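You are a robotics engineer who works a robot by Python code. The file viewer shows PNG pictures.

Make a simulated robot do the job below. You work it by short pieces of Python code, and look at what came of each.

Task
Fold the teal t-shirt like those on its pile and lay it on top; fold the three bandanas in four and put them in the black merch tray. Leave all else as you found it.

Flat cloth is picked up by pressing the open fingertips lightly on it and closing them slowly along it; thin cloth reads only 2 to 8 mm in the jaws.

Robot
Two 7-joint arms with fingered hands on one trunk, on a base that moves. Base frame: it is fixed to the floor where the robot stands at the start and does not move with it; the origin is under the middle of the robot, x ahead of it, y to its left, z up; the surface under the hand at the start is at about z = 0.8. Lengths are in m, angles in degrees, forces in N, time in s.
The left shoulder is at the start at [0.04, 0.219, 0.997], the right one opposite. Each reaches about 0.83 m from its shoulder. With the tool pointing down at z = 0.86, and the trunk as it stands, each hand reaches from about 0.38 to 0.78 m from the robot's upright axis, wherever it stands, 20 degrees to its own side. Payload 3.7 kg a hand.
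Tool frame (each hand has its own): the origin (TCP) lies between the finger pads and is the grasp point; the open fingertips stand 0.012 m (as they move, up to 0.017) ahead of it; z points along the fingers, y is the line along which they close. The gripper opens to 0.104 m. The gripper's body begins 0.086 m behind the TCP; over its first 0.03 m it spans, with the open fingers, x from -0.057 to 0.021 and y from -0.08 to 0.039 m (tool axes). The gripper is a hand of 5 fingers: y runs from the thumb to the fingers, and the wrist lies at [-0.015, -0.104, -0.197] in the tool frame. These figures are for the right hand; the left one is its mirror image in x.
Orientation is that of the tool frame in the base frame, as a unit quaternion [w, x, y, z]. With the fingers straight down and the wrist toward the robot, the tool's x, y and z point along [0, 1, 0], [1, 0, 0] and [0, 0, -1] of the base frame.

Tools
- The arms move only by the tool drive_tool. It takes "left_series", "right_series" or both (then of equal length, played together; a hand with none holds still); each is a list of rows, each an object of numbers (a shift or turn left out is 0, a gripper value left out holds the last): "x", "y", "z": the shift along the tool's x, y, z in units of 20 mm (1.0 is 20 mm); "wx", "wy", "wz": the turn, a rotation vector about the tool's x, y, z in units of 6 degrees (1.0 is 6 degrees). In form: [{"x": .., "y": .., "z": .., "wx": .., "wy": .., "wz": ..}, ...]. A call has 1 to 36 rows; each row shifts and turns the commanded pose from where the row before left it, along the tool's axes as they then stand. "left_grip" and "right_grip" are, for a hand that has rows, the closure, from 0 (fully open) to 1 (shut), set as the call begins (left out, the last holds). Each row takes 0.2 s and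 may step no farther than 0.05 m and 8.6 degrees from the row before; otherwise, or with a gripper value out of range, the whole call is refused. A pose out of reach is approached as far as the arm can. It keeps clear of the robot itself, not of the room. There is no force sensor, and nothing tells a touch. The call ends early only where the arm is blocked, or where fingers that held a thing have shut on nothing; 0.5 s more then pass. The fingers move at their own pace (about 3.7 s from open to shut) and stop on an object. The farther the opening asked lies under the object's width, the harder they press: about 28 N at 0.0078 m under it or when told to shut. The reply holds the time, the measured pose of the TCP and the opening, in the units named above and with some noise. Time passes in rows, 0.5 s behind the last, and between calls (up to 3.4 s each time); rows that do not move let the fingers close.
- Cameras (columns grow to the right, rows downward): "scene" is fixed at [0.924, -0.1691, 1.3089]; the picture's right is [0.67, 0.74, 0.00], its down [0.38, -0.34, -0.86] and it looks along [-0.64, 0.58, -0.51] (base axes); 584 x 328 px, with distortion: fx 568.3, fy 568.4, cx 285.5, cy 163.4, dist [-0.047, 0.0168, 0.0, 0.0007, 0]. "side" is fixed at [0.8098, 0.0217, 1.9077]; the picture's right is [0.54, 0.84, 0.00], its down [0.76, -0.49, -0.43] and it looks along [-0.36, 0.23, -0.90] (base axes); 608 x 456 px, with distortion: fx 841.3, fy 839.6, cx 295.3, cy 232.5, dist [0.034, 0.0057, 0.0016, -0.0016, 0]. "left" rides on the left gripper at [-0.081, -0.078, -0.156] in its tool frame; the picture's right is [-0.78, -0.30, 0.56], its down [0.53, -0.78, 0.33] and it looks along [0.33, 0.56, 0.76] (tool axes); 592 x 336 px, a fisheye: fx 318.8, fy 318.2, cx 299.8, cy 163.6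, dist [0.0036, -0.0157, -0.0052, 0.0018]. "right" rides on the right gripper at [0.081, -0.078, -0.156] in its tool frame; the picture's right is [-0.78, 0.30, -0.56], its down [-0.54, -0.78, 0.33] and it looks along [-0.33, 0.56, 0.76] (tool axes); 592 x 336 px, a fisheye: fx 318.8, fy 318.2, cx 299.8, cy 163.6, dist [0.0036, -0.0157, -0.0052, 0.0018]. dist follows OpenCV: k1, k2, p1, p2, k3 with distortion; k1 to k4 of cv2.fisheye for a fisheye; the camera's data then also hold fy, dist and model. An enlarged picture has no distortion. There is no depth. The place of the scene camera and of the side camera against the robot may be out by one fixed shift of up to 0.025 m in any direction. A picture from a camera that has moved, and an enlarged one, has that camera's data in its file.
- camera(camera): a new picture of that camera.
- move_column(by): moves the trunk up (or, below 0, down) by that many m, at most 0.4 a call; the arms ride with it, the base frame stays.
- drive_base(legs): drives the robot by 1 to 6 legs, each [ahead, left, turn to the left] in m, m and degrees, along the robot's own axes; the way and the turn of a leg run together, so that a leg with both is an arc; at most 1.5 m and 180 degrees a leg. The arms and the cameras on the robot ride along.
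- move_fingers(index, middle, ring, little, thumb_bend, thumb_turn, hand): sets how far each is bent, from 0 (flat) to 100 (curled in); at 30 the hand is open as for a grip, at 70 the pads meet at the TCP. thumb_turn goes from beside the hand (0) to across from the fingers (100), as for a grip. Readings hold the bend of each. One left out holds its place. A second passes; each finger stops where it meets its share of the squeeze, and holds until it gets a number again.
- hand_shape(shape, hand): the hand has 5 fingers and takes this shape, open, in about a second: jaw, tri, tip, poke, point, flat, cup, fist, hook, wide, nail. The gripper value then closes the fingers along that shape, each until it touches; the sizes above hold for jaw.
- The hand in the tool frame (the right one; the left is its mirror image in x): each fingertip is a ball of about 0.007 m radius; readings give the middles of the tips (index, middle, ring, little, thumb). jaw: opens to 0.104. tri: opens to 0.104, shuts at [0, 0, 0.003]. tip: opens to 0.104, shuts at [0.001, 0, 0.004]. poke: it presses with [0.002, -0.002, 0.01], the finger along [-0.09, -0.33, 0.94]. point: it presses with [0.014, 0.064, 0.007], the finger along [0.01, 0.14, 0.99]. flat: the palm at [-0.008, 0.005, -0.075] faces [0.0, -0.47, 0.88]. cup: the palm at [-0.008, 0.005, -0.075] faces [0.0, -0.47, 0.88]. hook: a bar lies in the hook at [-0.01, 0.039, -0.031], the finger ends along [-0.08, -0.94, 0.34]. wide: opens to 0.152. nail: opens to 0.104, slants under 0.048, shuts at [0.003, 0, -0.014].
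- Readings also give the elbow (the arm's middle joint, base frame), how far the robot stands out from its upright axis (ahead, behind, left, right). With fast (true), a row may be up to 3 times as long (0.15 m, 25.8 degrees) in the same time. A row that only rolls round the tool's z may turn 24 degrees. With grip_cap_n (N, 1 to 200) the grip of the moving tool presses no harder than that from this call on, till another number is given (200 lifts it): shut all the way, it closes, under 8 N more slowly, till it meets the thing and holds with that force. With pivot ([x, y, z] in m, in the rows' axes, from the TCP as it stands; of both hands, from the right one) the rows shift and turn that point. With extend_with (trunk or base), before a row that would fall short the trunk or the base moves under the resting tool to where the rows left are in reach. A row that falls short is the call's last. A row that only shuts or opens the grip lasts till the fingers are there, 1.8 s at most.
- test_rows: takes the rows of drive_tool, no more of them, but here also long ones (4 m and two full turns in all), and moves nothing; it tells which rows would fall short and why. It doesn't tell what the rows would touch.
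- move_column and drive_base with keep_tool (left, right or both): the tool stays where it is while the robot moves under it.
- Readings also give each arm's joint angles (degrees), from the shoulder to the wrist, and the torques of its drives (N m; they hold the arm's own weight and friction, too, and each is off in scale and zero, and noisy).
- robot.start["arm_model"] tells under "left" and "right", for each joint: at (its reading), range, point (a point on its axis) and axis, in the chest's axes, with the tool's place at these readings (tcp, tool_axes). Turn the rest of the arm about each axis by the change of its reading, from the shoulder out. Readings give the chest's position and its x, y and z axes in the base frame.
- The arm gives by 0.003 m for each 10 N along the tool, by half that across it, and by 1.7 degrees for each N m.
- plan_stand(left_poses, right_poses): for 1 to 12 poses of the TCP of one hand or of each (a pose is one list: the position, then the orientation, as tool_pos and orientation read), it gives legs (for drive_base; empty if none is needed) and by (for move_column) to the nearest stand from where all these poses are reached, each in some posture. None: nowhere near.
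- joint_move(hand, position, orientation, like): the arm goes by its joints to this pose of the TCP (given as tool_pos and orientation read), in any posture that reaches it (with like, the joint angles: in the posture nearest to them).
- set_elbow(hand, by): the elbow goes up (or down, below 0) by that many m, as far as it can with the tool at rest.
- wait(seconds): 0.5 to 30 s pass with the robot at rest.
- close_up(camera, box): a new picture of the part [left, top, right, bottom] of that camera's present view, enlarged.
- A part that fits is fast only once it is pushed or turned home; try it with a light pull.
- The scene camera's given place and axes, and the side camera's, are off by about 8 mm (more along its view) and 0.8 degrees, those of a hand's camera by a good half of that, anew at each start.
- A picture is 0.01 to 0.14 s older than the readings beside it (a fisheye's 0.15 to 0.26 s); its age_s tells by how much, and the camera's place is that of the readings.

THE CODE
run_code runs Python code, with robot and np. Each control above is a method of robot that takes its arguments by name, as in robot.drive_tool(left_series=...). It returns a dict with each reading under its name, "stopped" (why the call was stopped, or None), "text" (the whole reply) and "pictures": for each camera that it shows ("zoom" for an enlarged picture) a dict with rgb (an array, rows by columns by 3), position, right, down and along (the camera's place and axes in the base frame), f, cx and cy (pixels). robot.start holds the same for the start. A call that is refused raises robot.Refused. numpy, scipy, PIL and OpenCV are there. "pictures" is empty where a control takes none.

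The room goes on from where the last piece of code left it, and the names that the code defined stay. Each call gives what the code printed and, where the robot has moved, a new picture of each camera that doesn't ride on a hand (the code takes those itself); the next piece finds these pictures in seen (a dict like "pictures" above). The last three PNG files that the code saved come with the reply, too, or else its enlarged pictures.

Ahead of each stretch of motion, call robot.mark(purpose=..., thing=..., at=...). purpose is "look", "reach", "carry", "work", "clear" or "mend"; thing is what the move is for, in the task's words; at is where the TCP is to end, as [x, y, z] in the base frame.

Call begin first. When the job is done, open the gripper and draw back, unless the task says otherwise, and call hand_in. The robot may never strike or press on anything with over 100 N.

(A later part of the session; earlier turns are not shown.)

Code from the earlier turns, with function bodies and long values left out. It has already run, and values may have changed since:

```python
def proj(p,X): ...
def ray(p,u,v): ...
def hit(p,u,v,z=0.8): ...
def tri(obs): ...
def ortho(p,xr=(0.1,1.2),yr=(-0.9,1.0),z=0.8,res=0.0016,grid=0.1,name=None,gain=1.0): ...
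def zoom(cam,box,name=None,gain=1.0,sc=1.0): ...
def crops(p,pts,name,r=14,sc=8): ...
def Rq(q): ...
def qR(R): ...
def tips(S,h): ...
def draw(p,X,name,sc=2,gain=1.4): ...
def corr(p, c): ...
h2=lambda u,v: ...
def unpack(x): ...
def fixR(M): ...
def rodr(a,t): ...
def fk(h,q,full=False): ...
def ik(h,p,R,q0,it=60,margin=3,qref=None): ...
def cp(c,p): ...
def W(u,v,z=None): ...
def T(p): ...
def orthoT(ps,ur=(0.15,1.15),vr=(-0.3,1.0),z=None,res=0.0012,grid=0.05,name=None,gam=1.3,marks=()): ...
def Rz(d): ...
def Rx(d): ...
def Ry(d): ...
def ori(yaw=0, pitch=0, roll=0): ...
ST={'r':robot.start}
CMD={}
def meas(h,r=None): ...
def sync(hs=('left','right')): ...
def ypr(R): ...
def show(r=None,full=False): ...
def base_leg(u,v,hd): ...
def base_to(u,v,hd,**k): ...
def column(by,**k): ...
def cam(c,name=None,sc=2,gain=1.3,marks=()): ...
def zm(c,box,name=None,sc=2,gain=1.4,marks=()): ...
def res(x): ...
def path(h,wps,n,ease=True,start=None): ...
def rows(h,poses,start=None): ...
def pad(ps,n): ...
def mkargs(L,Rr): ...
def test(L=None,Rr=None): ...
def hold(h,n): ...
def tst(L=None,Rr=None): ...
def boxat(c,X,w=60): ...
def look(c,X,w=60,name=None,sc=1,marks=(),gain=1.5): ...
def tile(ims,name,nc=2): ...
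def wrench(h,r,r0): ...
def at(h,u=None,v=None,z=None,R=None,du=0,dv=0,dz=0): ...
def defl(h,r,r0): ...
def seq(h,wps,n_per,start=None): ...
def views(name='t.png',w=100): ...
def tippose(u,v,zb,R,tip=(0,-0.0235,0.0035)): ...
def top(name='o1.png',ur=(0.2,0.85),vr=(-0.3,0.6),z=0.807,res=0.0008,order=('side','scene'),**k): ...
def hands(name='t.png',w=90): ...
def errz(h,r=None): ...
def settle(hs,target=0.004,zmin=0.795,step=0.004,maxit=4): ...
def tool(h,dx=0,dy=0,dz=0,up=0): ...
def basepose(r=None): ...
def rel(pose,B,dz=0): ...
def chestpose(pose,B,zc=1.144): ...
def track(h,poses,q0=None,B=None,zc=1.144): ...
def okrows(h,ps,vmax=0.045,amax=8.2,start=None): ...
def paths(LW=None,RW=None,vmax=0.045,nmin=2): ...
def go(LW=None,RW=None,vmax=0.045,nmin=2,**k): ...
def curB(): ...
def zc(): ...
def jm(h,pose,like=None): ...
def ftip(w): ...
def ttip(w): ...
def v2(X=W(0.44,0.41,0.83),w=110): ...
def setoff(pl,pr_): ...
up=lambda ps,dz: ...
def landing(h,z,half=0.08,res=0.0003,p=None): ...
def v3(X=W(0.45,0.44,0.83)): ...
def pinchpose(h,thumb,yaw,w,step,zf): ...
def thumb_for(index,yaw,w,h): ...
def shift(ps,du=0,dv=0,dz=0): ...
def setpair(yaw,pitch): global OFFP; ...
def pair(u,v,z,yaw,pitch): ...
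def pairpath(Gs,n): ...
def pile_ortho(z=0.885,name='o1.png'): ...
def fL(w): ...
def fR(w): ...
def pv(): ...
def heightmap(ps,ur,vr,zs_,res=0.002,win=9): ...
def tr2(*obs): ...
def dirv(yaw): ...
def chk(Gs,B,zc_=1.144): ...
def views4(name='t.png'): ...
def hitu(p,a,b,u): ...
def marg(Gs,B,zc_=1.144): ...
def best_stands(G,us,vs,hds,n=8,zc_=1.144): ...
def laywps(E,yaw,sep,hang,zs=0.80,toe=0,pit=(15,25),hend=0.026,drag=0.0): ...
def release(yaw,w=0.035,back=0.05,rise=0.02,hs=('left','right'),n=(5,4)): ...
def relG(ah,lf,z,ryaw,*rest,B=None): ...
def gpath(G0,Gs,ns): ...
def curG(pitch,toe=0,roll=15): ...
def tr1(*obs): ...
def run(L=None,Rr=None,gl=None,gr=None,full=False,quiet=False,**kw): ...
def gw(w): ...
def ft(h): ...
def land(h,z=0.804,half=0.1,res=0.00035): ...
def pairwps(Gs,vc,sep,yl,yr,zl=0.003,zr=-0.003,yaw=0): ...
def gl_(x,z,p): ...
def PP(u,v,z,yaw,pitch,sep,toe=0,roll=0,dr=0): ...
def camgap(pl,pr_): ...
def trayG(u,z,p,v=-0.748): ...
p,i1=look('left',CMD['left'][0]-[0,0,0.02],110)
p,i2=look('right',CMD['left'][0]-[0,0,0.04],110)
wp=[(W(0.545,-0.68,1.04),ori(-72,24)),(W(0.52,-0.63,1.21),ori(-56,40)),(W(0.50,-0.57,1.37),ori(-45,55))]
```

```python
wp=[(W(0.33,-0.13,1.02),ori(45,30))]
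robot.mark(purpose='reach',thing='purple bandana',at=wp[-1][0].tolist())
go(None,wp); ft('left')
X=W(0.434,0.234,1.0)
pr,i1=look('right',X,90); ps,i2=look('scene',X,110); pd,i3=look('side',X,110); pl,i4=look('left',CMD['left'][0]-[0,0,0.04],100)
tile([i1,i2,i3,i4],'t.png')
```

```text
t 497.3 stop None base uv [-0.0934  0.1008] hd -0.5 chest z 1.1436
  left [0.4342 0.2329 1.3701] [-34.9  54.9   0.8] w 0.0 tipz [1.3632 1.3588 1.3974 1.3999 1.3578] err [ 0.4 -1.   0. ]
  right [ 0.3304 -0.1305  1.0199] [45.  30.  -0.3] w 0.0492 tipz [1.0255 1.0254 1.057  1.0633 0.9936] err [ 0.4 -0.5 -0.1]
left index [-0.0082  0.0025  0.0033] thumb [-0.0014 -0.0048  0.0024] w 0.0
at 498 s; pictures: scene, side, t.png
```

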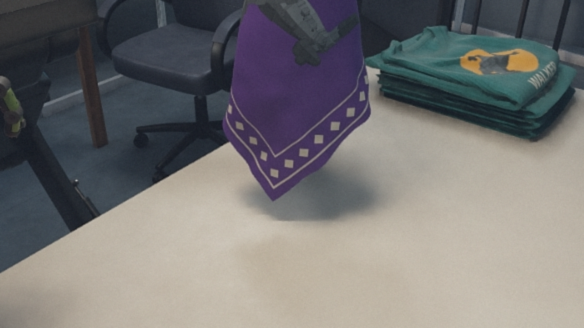

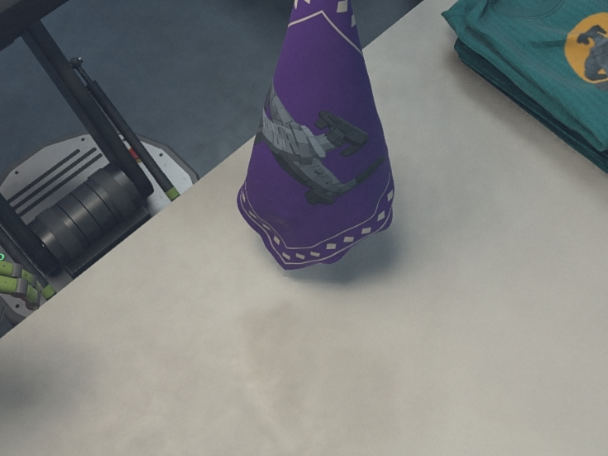

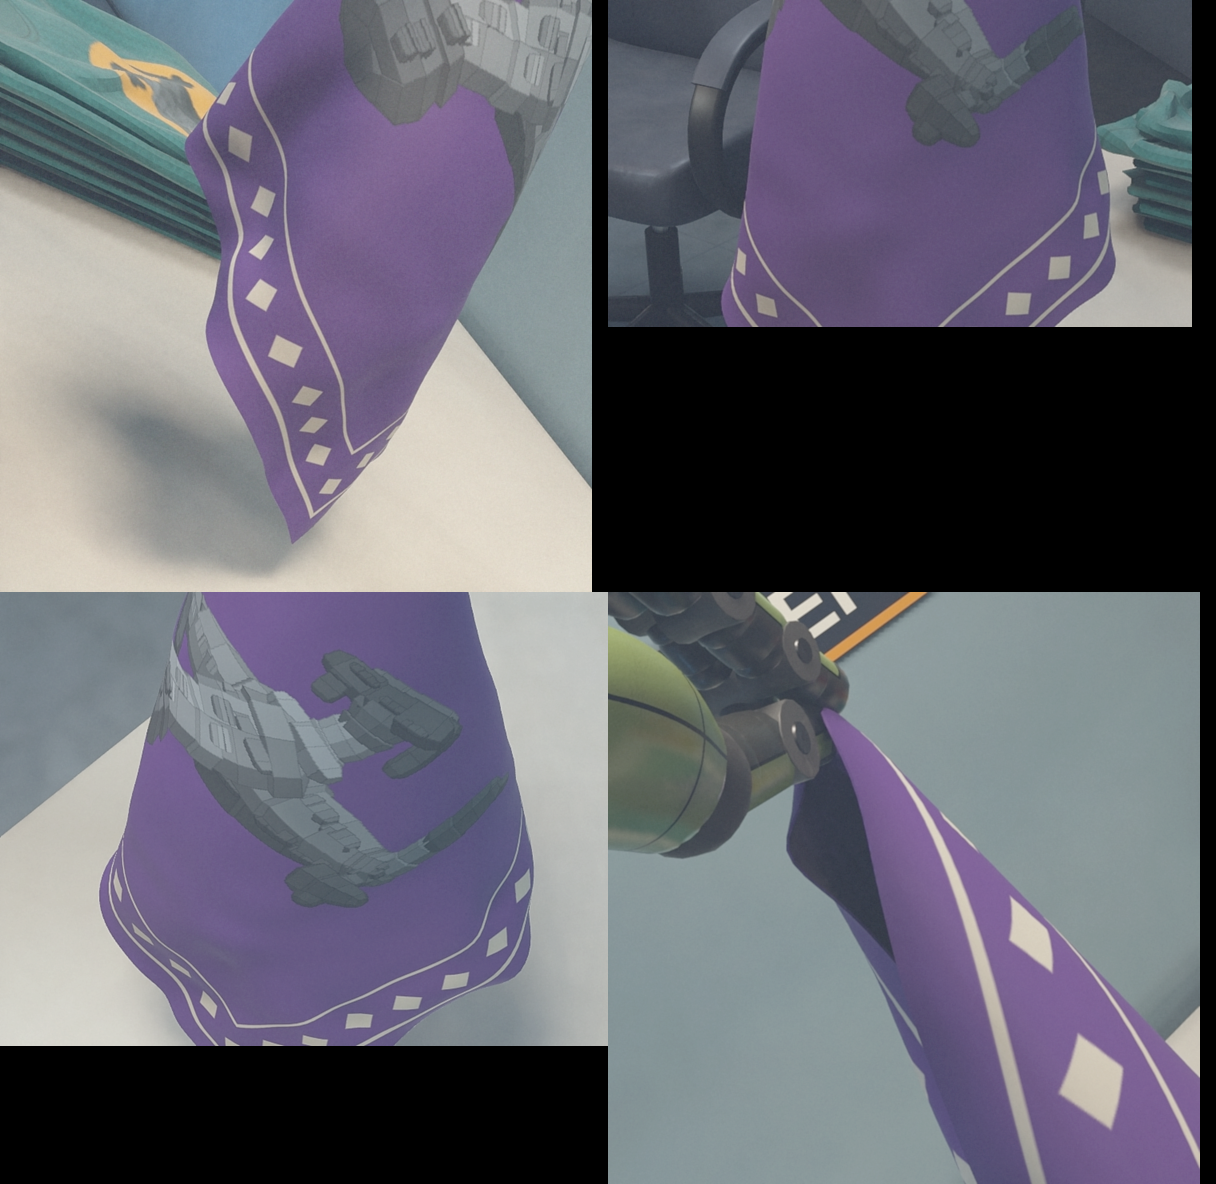

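```python
X=W(0.434,0.22,0.95)
pr,i1=look('right',X,75); ps,i2=look('scene',X,150); pd,i3=look('side',X,110); pl=cam('left'); i4=draw(pl,[],None,1,1.6)
tile([i1,i2,i3,i4],'t.png'); print(T(pr['position']),T(pl['position']),T(pd['position']))
```

```text
[ 0.169  -0.1746  1.1167] [0.2455 0.2645 1.3969] [ 0.7831 -0.1349  1.8938]
at 500 s; pictures: t.png
```

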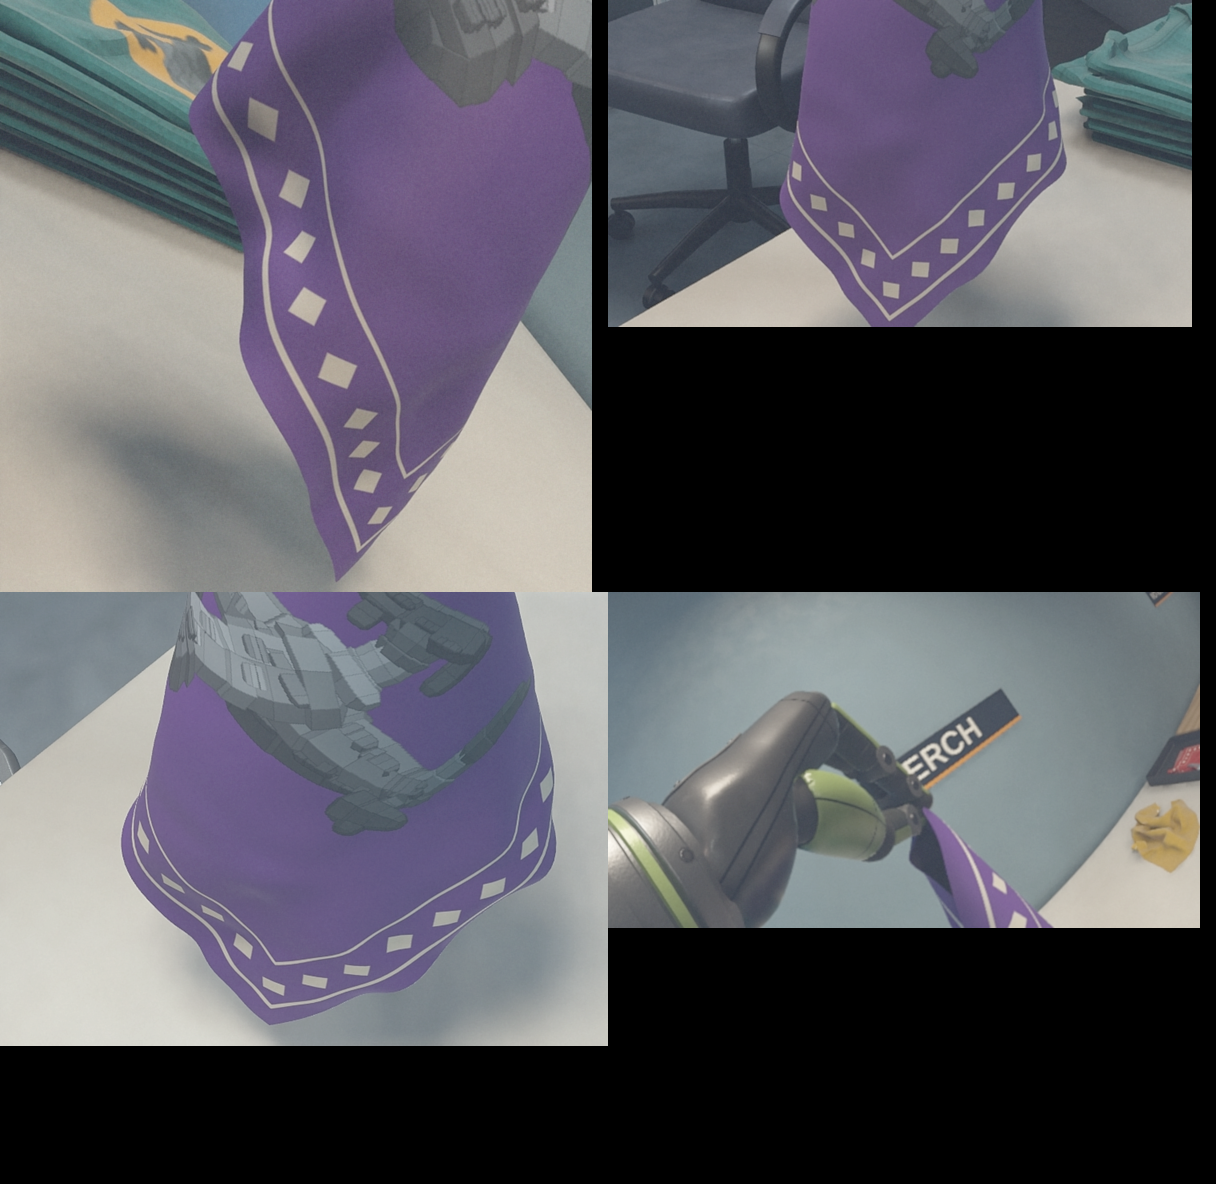

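```python
R_=[(379,515),(367,481),(364,449),(360,418),(337,371),(307,306),(299,246),(294,188),(263,120),(240,55)]
S_=[(283,290),(260,259),(238,230),(210,203),(188,171)]
D_=[(273,394),(243,354),(212,321),(173,291),(143,247)]
P=[]
for k in range(5):
    X,e=tri([(pr,*R_[k]),(ps,*S_[k]),(pd,*D_[k])]); P.append(X); print(k+1,T(X),e)
A=meas('left')[0]
for k in range(5,10):
    o,d=ray(pr,*R_[k]); s=np.linspace(0.3,0.7,800); Q=o+s[:,None]*d
    rr=np.hypot(0.348,0.348-0.0277*k); rr1=np.hypot(0.348,0.348-0.0277*4); off=np.linalg.norm(P[4]-A)-rr1
    i=np.where(np.diff(np.sign(np.linalg.norm(Q-P[-1],axis=1)-0.0275)))[0]
    if len(i)==0: i=[np.argmin(np.linalg.norm(Q-P[-1],axis=1))]
    print(k+1,[ (T(Q[j]),round(float(np.linalg.norm(Q[j]-A)-rr-off),4)) for j in i]); P.append(Q[i[-1]])
S2=[(312,270),(341,246),(368,218),(398,191),(426,162),(445,131),(448,101)]; D2=[(314,389),(356,378),(399,350),(447,326),(493,296),(530,250),(546,194)]
for k in range(7):
    X,e=tri([(ps,*S2[k]),(pd,*D2[k])]); print("'",k+2,T(X),e)
```

```text
1 [0.4641 0.1711 0.8839] [0.0008, 0.001, 0.0013]
2 [0.4456 0.1691 0.9031] [0.0009, 0.0012, 0.0015]
3 [0.4305 0.164  0.9231] [0.0011, 0.0013, 0.0018]
4 [0.414  0.1553 0.9423] [0.0012, 0.0015, 0.0019]
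5 [0.3945 0.1557 0.9597] [0.0009, 0.001, 0.0014]
6 [(array([0.3754, 0.1613, 0.9788]), -0.0024), (array([0.3862, 0.179 , 0.9715]), 0.0005)]
7 [(array([0.3708, 0.176 , 0.9941]), -0.0055), (array([0.3863, 0.203 , 0.9847]), -0.0014)]
8 [(array([0.371 , 0.1967, 1.0071]), -0.0087), (array([0.3875, 0.2269, 0.9981]), -0.004)]
9 [(array([0.3664, 0.2276, 1.0161]), -0.0081), (array([0.3768, 0.2487, 1.0109]), -0.0044)]
10 [(array([0.3573, 0.2429, 1.0295]), -0.0107), (array([0.3704, 0.272 , 1.0234]), -0.0054)]
' 2 [0.4794 0.1832 0.8989] [0.0003, 0.0003]
' 3 [0.4946 0.195  0.9179] [0.0002, 0.0002]
' 4 [0.5031 0.2135 0.9344] [0.0003, 0.0003]
' 5 [0.5145 0.2314 0.9511] [0.0002, 0.0002]
' 6 [0.5233 0.2503 0.9682] [0.0003, 0.0003]
' 7 [0.5233 0.2724 0.983 ] [0.0005, 0.0005]
' 8 [0.5127 0.2921 0.9956] [0.0005, 0.0005]
at 500 s; pictures: none, as the robot has not moved
```

```python
wp=[(W(0.425,0.14,1.365),ori(-10,55)),(W(0.42,0.095,1.325),ori(8,55)),(W(0.385,0.175,1.225),ori(10,52)),(W(0.43,0.205,1.175),ori(10,50))]
L=seq('left',wp,[5,4,4,3]); print(okrows('left',L))
t=tst(L+seq('left',[(W(0.56,0.27,1.05),ori(10,48)),(W(0.71,0.34,0.90),ori(10,45))],[5,6],start=L[-1]))
if 'short' not in t['text']:
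    robot.mark(purpose='work',thing='purple bandana',at=wp[-1][0].tolist())
    run(L); ft('left'); views4('t.png')
```

```text
True
['every row is in reach']
t 503.9 stop None base uv [-0.0934  0.1007] hd -0.5 chest z 1.1438
  left [0.4301 0.205  1.1749] [ 9.4 50.   0.7] w 0.0 tipz [1.1678 1.1634 1.2069 1.2097 1.1628] err [ 0.1 -0.  -0.1]
  right [ 0.33   -0.1314  1.0197] [44.9 30.  -0.2] w 0.0492 tipz [1.0253 1.0253 1.0567 1.0631 0.9934] err [-0.  -1.4 -0.3]
left index [-0.0078  0.0032  0.0039] thumb [-0.0026 -0.0049  0.0021] w 0.0
at 504 s; pictures: scene, side, t.png
```

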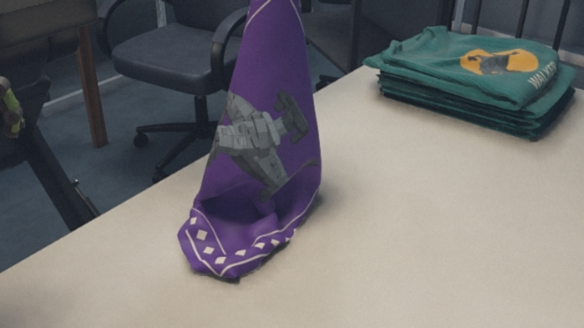

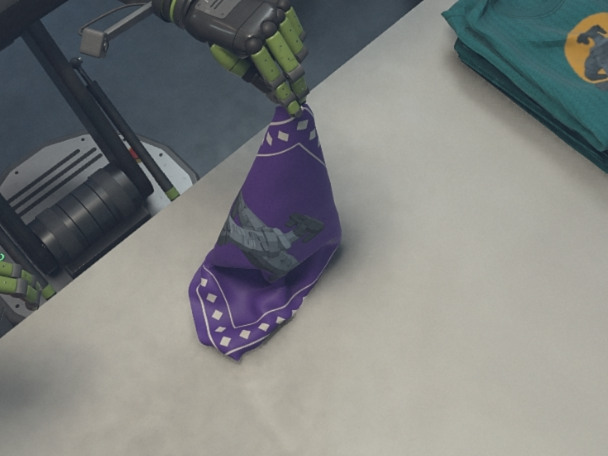

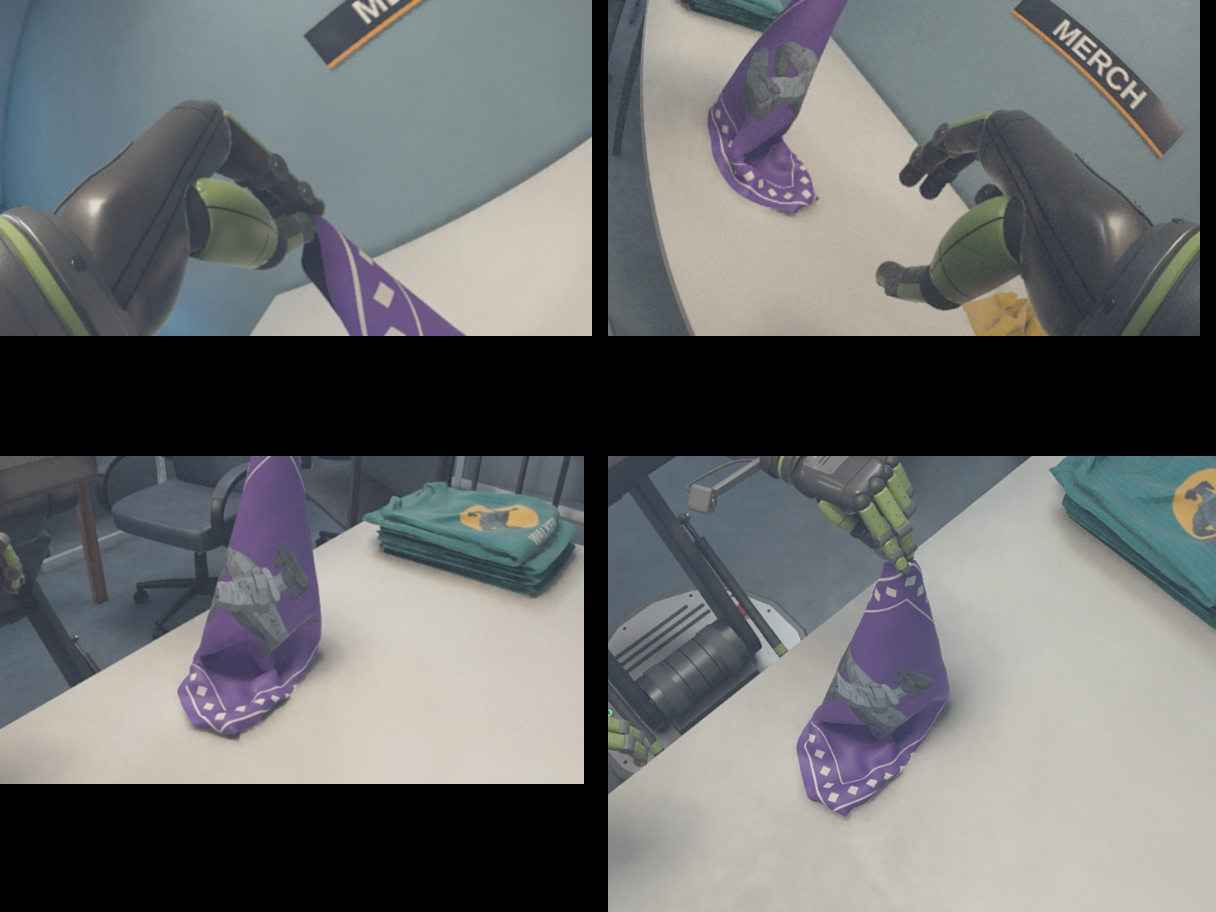

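```python
X=W(0.42,0.17,0.84)
pr,i1=look('right',X,75); ps,i2=look('scene',X,130); pd,i3=look('side',X,130)
i4=orthoT(pd,(0.27,0.6),(0.0,0.35),z=0.805,res=0.0006,gam=1.6)
tile([i1,i2,i3,i4],'t.png')
```

```text
Traceback (most recent call last):
  File "code187", line 2, in <module>
    pr,i1=look('right',X,75); ps,i2=look('scene',X,130); pd,i3=look('side',X,130)
          ~~~~^^^^^^^^^^^^^^
  File "code15", line 10, in look
    p=zm(c,boxat(c,X,w)); return p,draw(p,marks,name,sc,gain)
           ~~~~~^^^^^^^
  File "code15", line 7, in boxat
    u,v,_=proj(cp(c,P[c]) if c in('side','scene') else cam(c),np.array(X)); H,Wd=P[c]['rgb'].shape[:2]; hh=w*H/Wd
                                                                                 ~^^^
TypeError: list indices must be integers or slices, not str
at 504 s; pictures: none, as the robot has not moved
```

```python
P={c:robot.camera(camera=c)['pictures'][c] for c in ('scene','side','left','right')}
import types,dis
used=set()
for n,f in list(globals().items()):
    if isinstance(f,types.FunctionType):
        def rec(co):
            for i in dis.get_instructions(co):
                if i.opname=='LOAD_GLOBAL': used.add(i.argval)
            for c in co.co_consts:
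                if isinstance(c,types.CodeType): rec(c)
        rec(f.__code__)
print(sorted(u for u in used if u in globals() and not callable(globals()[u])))
X=W(0.42,0.17,0.84)
pr,i1=look('right',X,75); ps,i2=look('scene',X,130); pd,i3=look('side',X,130)
i4=orthoT(pd,(0.27,0.6),(0.0,0.35),z=0.805,res=0.0006,gam=1.6)
tile([i1,i2,i3,i4],'t.png')
```

```text
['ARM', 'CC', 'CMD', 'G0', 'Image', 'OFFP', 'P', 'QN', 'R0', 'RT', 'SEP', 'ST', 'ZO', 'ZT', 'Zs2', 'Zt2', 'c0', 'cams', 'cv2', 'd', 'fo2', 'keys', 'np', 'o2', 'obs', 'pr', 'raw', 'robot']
at 504 s; pictures: t.png
```

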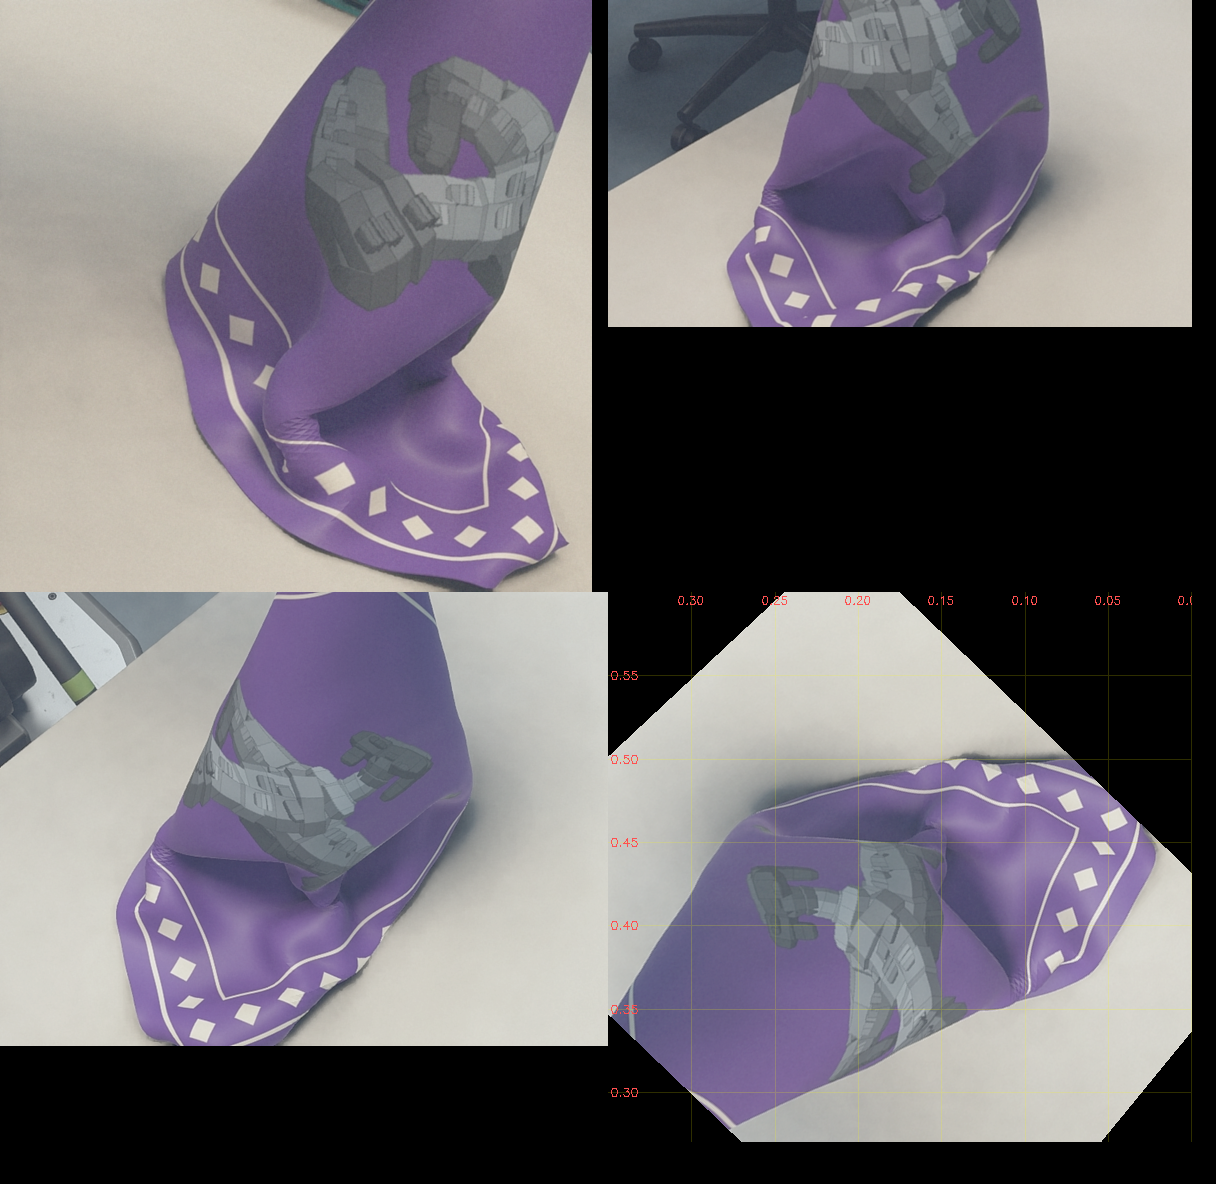

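```python
for E_ in [(0.76,0.20,0.92),(0.73,0.20,0.94),(0.70,0.20,0.96)]:
    wp=[(W(0.58,0.205,1.10),ori(0,52)),(W(*E_),ori(-5,52))]
    L=seq('left',wp,[5,7]); t=tst(L)
    if 'short' not in t['text']: break
print(E_,okrows('left',L))
robot.mark(purpose='work',thing='purple bandana',at=wp[-1][0].tolist())
run(L); ft('left'); views4('t.png')
```

```text
['left hand would fall short: row 12 (row 12: the arm is stretched; short by 0.02 m and 0.0 degrees; the last pose is in reach with the trunk moved by -0.1 m; with extend_with the robot looks for a place from which the rows are in reach)']
['every row is in reach']
(0.73, 0.2, 0.94) True
t 507.4 stop None base uv [-0.0934  0.1007] hd -0.5 chest z 1.1441
  left [0.7301 0.2004 0.9395] [-5.3 51.7  0.4] w 0.0 tipz [0.9311 0.9279 0.9699 0.9725 0.9276] err [ 0.1  0.4 -0.5]
  right [ 0.3295 -0.1313  1.0201] [44.9 30.  -0.2] w 0.0492 tipz [1.0257 1.0257 1.0571 1.0635 0.9938] err [-0.5 -1.3  0.1]
left index [-0.0076  0.0017  0.0044] thumb [-0.0015 -0.0046  0.002 ] w 0.0
at 508 s; pictures: scene, side, t.png
```

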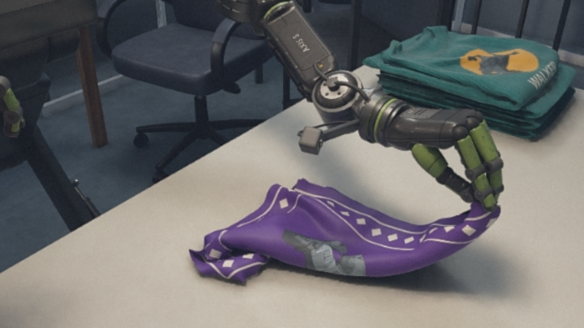

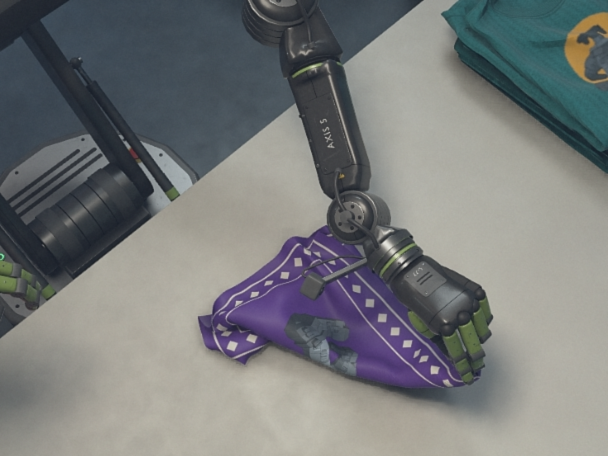

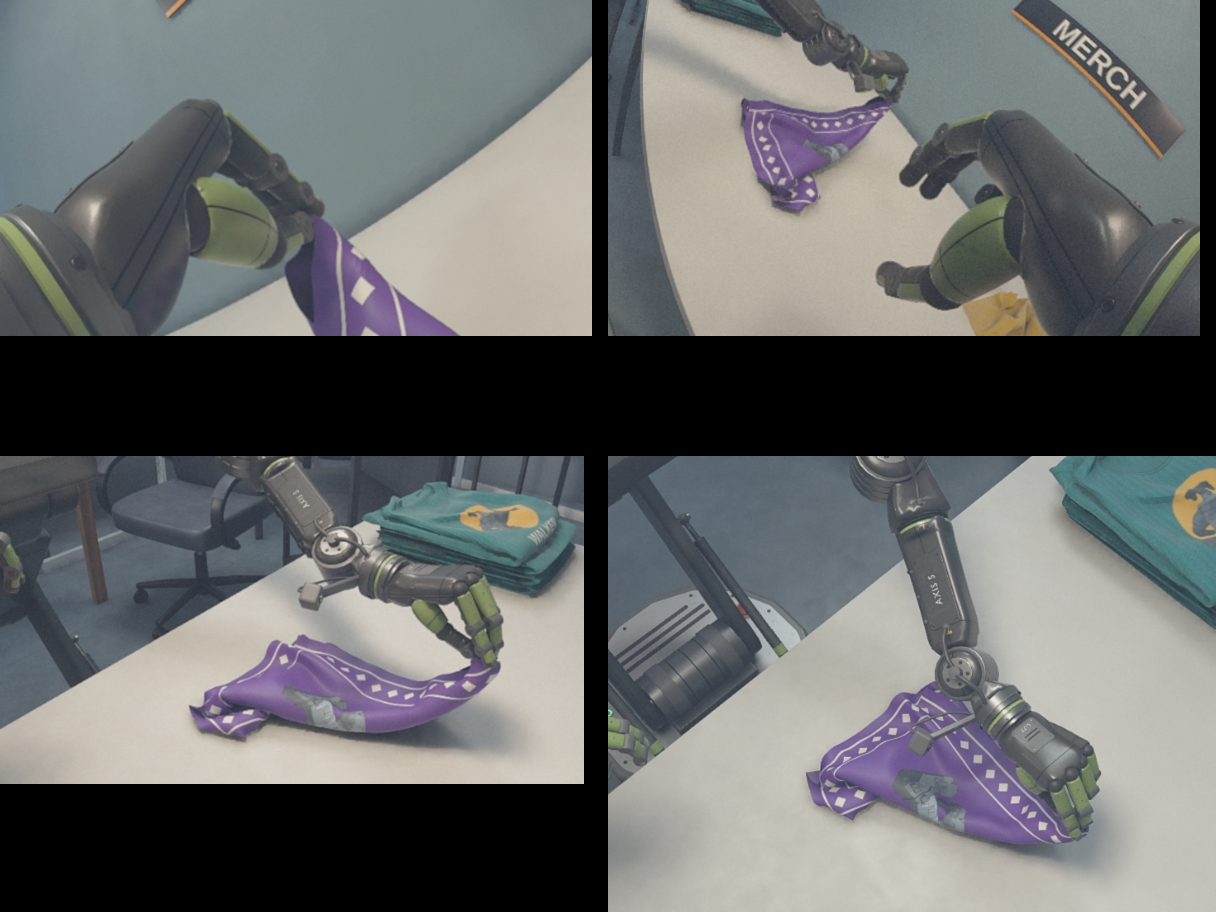

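```python
X=W(0.40,0.29,0.82)
pr,i1=look('right',X,35); ps,i2=look('scene',X,70); pd,i3=look('side',X,70)
X2=W(0.44,0.07,0.81)
pr2,i4=look('right',X2,40); ps2,i5=look('scene',X2,70); pd2,i6=look('side',X2,70)
tile([i1,i4,i2,i5,i3,i6],'t.png')
orthoT(cam('side'),(0.27,0.8),(-0.05,0.45),z=0.81,res=0.0007,gam=1.6,name='a.png');
```

```text
at 508 s; pictures: t.png, a.png
```

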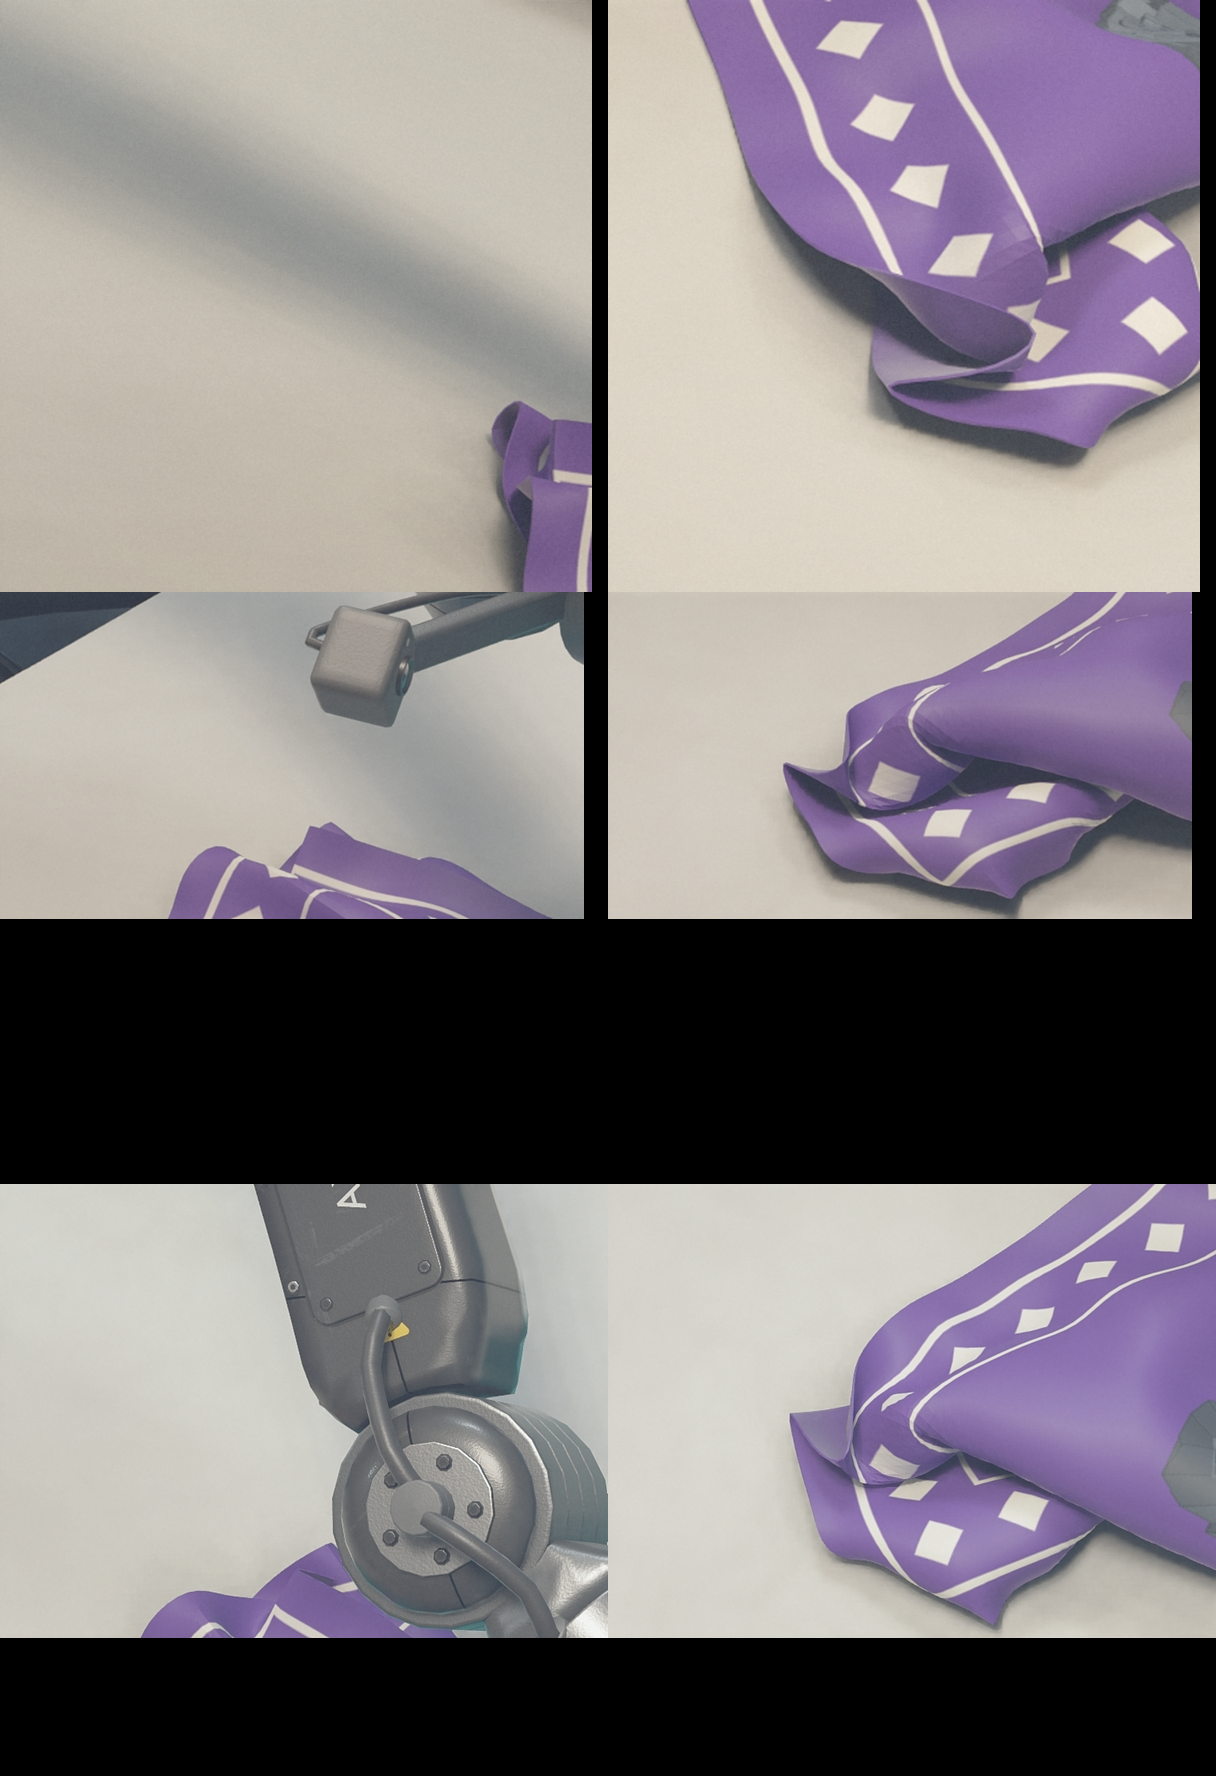

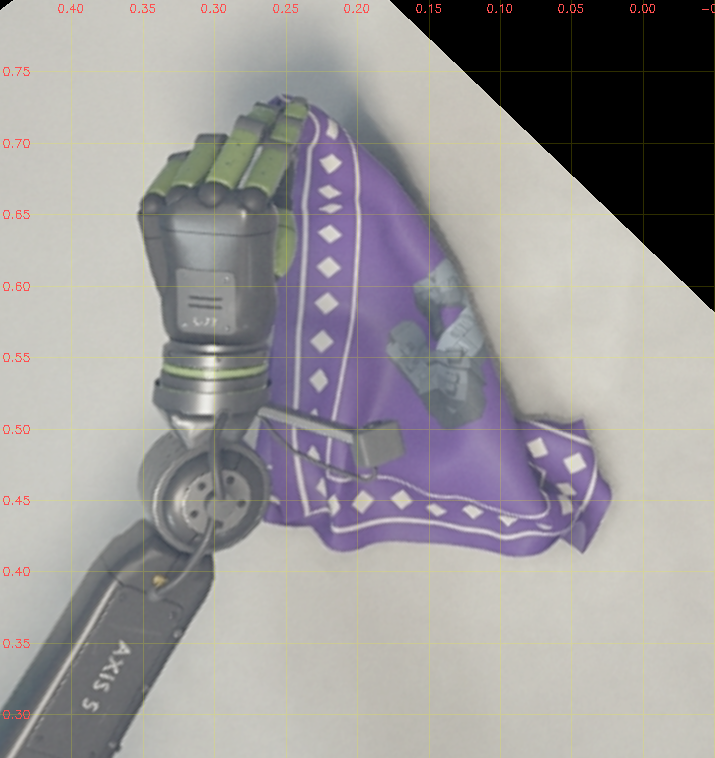

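```python
X=W(0.45,0.225,0.83)
pr,i1=look('right',X,28); ps,i2=look('scene',X,55); pd,i3=look('side',X,55)
pr0,i4=look('right',W(0.55,0.17,0.83),90)
tile([i1,i4,i2,i3],'t.png')
```

```text
at 508 s; pictures: t.png
```

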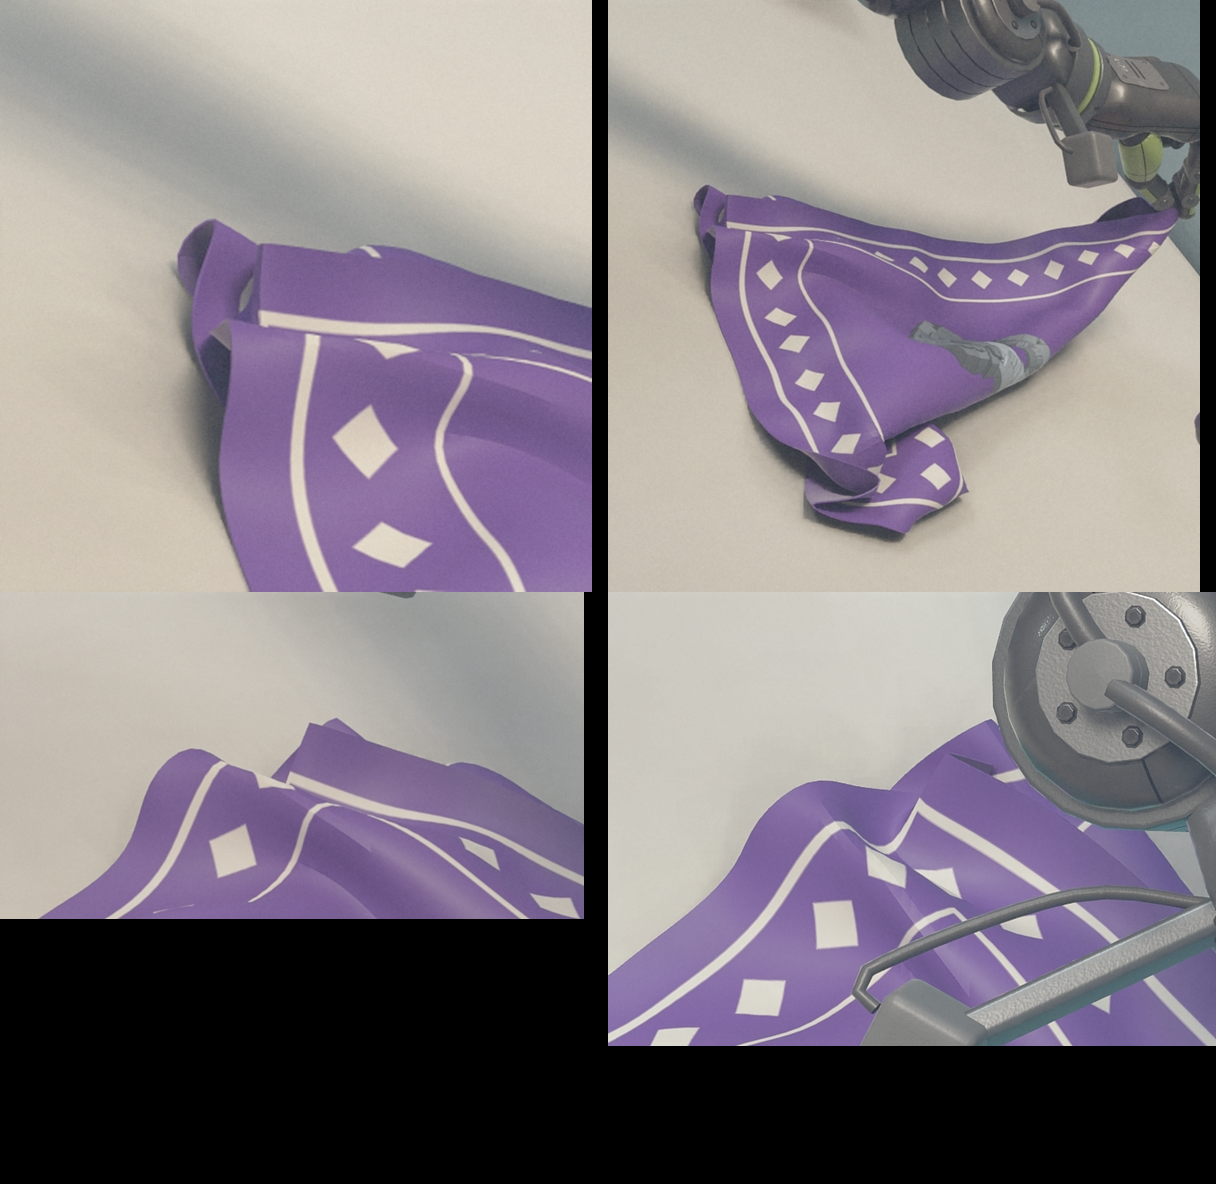

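```python
for nm,a,b,c in [('crest edge',(228,322),(195,157),(217,190)),('crest outer line',(312,336),(218,171),(234,233)),('crest inner line',(468,360),(328,213),(342,320)),('B tip',(262,245),(310,131),(337,163)),('B line corner',(262,318),(291,186),(311,210)),('d11',(367,442),(233,258),(228,332)),('roll',(213,220),(335,127),(382,129))]:
    print(nm,tr1((pr,*a),(ps,*b),(pd,*c)))
```

```text
crest edge (array([0.426, 0.214, 0.83 ]), [0.0006, 0.0019, 0.0016])
crest outer line (array([0.439, 0.207, 0.835]), [0.0008, 0.002, 0.0016])
crest inner line (array([0.475, 0.209, 0.835]), [0.0014, 0.0022, 0.0025])
B tip (array([0.443, 0.242, 0.831]), [0.0007, 0.001, 0.0006])
B line corner (array([0.444, 0.232, 0.819]), [0.0009, 0.0014, 0.0011])
d11 (array([0.453, 0.193, 0.819]), [0.0005, 0.0008, 0.0008])
roll (array([0.441, 0.259, 0.824]), [0.0009, 0.0018, 0.0011])
at 508 s; pictures: none, as the robot has not moved
```

```python
L1=seq('left',[(W(0.715,0.20,0.895),ori(-8,50)),(W(0.70,0.20,0.855),ori(-10,48))],[2,3])
L2=seq('left',[(W(0.70,0.20,0.86),ori(-10,48)),(W(0.69,0.205,0.93),ori(-15,44)),(W(0.56,0.215,0.97),ori(-52,24)),(W(0.47,0.21,0.92),ori(-82,4)),(W(0.452,0.205,0.875),ori(-88,0))],[4,3,6,6,3],start=L1[-1])
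print(okrows('left',L1),okrows('left',L2,start=L1[-1])); t=tst(L1+L2)
if 'short' not in t['text']:
    robot.mark(purpose='work',thing='purple bandana',at=L1[-1][0].tolist()); run(L1,quiet=True)
    robot.mark(purpose='reach',thing='purple bandana',at=L2[-1][0].tolist()); run(L2,gl=gw(0.036))
    X=W(0.45,0.215,0.83)
    pl,i1=look('left',X,90); pr,i2=look('right',X,35); ps,i3=look('scene',X,75); pd,i4=look('side',X,75)
    tile([i1,i2,i3,i4],'t.png')
```

```text
True True
['every row is in reach']
t 515.1 stop None base uv [-0.0934  0.1007] hd -0.5 chest z 1.1448
  left [0.4518 0.2063 0.876 ] [-88.   -0.4  -0.1] w 0.0357 tipz [0.8657 0.8642 0.9246 0.9307 0.8664] err [-0.2  1.3  1. ]
  right [ 0.3298 -0.1314  1.0197] [44.9 30.  -0.2] w 0.0492 tipz [1.0253 1.0253 1.0567 1.0631 0.9934] err [-0.2 -1.4 -0.3]
at 515 s; pictures: scene, side, t.png
```

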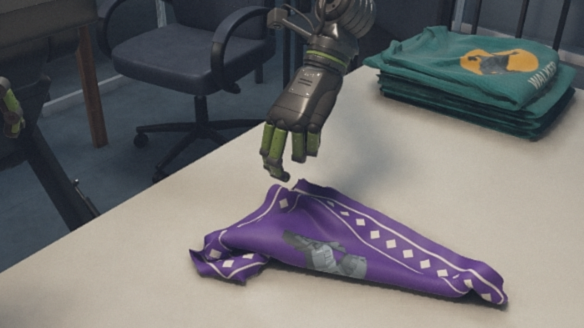

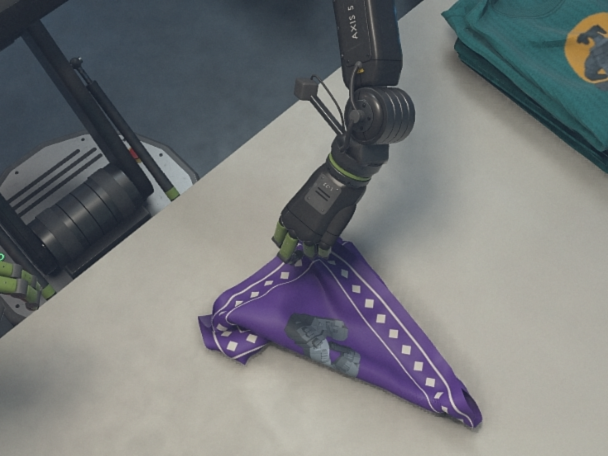

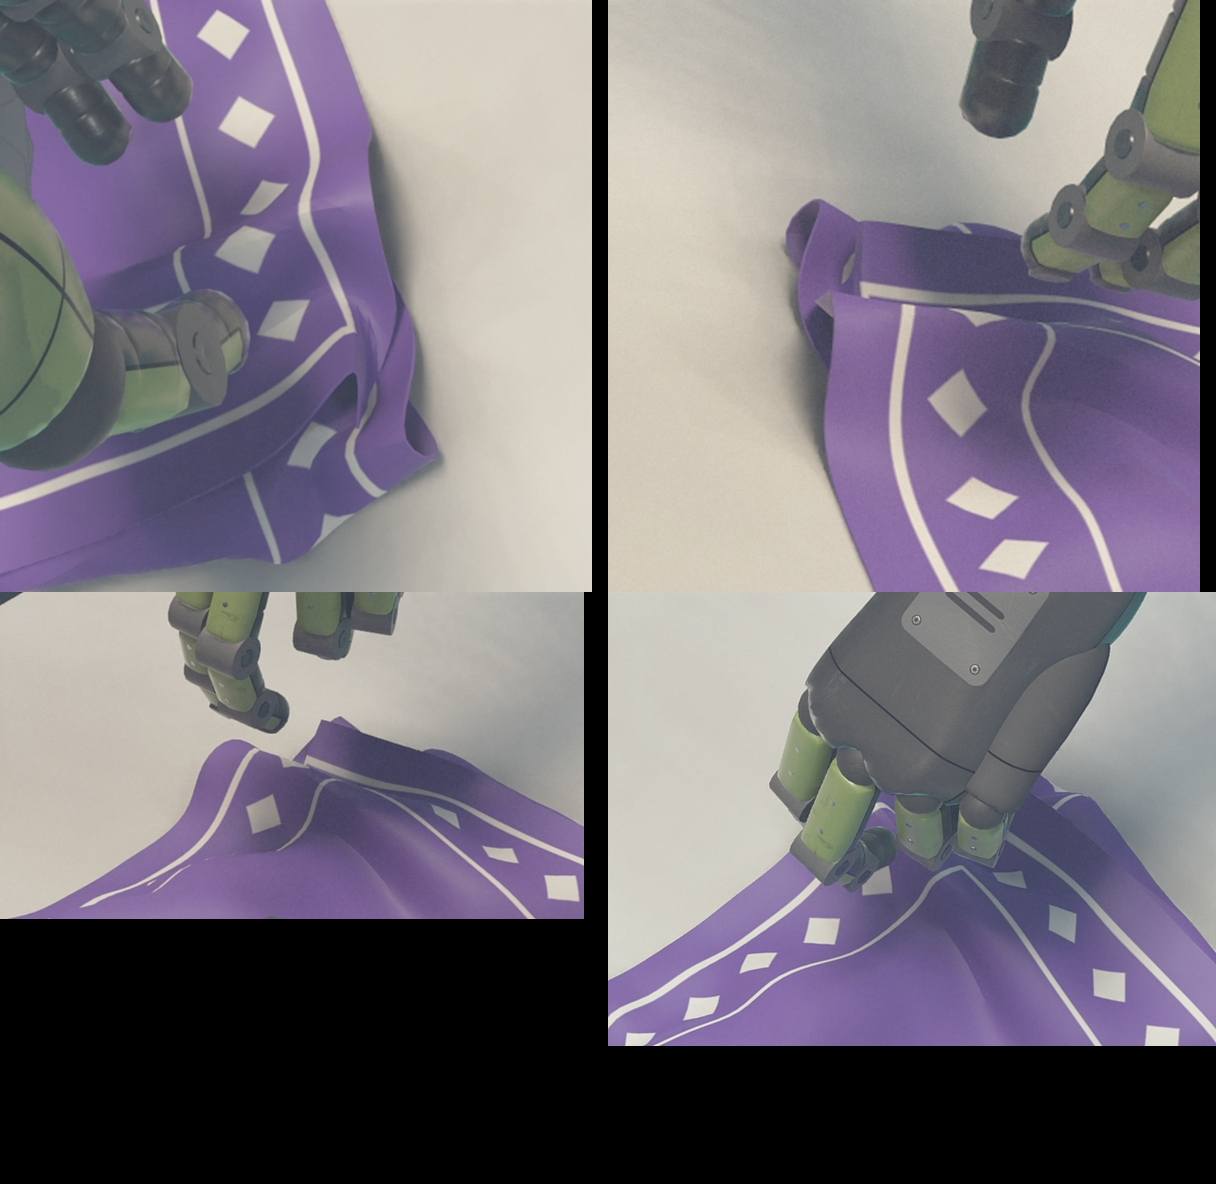

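```python
print('Bline',tr1((pl,352,330),(pr,256,289),(ps,307,170)))
print('crest',tr1((pl,305,212),(pr,300,305),(ps,254,158)))
print('d11',tr1((pl,264,197),(pr,349,402),(ps,263,222),(pd,214,339)))
print('thumb',tr1((pl,205,332),(pr,389,103)),'told',T(tips(ST['r'],'left'))[[0,1,4]])
print('index',tr1((pl,160,90),(pr,450,245)))
```

```text
Bline (array([0.444, 0.23 , 0.819]), [0.002, 0.0018, 0.0018])
crest (array([0.438, 0.206, 0.835]), [0.0017, 0.0017, 0.0014])
d11 (array([0.453, 0.184, 0.819]), [0.0062, 0.0074, 0.0068, 0.0167])
thumb (array([0.449, 0.233, 0.879]), [0.0017, 0.0017]) told [[0.4434 0.1796 0.8727]
 [0.4619 0.1817 0.8712]
 [0.451  0.2314 0.8734]]
index (array([0.444, 0.182, 0.877]), [0.0021, 0.0021])
at 515 s; pictures: none, as the robot has not moved
```

```python
robot.mark(purpose='reach',thing='purple bandana',at=W(0.452,0.201,0.825).tolist())
run(path('left',[at('left',u=0.452,v=0.201,z=0.85),at('left',u=0.452,v=0.201,z=0.825)],4))
X=W(0.45,0.21,0.825)
pl,i1=look('left',X,90); pr,i2=look('right',X,30); ps,i3=look('scene',X,65); pd,i4=look('side',X,75)
tile([i1,i2,i3,i4],'t.png')
```

```text
t 516.4 stop None base uv [-0.0934  0.1007] hd -0.5 chest z 1.1448
  left [0.4511 0.2022 0.8257] [-88.   -0.2  -0.1] w 0.0357 tipz [0.8155 0.814  0.8743 0.8804 0.816 ] err [-0.9  1.2  0.7]
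  right [ 0.3297 -0.1313  1.0198] [44.9 30.  -0.2] w 0.0492 tipz [1.0254 1.0254 1.0568 1.0632 0.9935] err [-0.3 -1.3 -0.2]
at 516 s; pictures: scene, side, t.png
```

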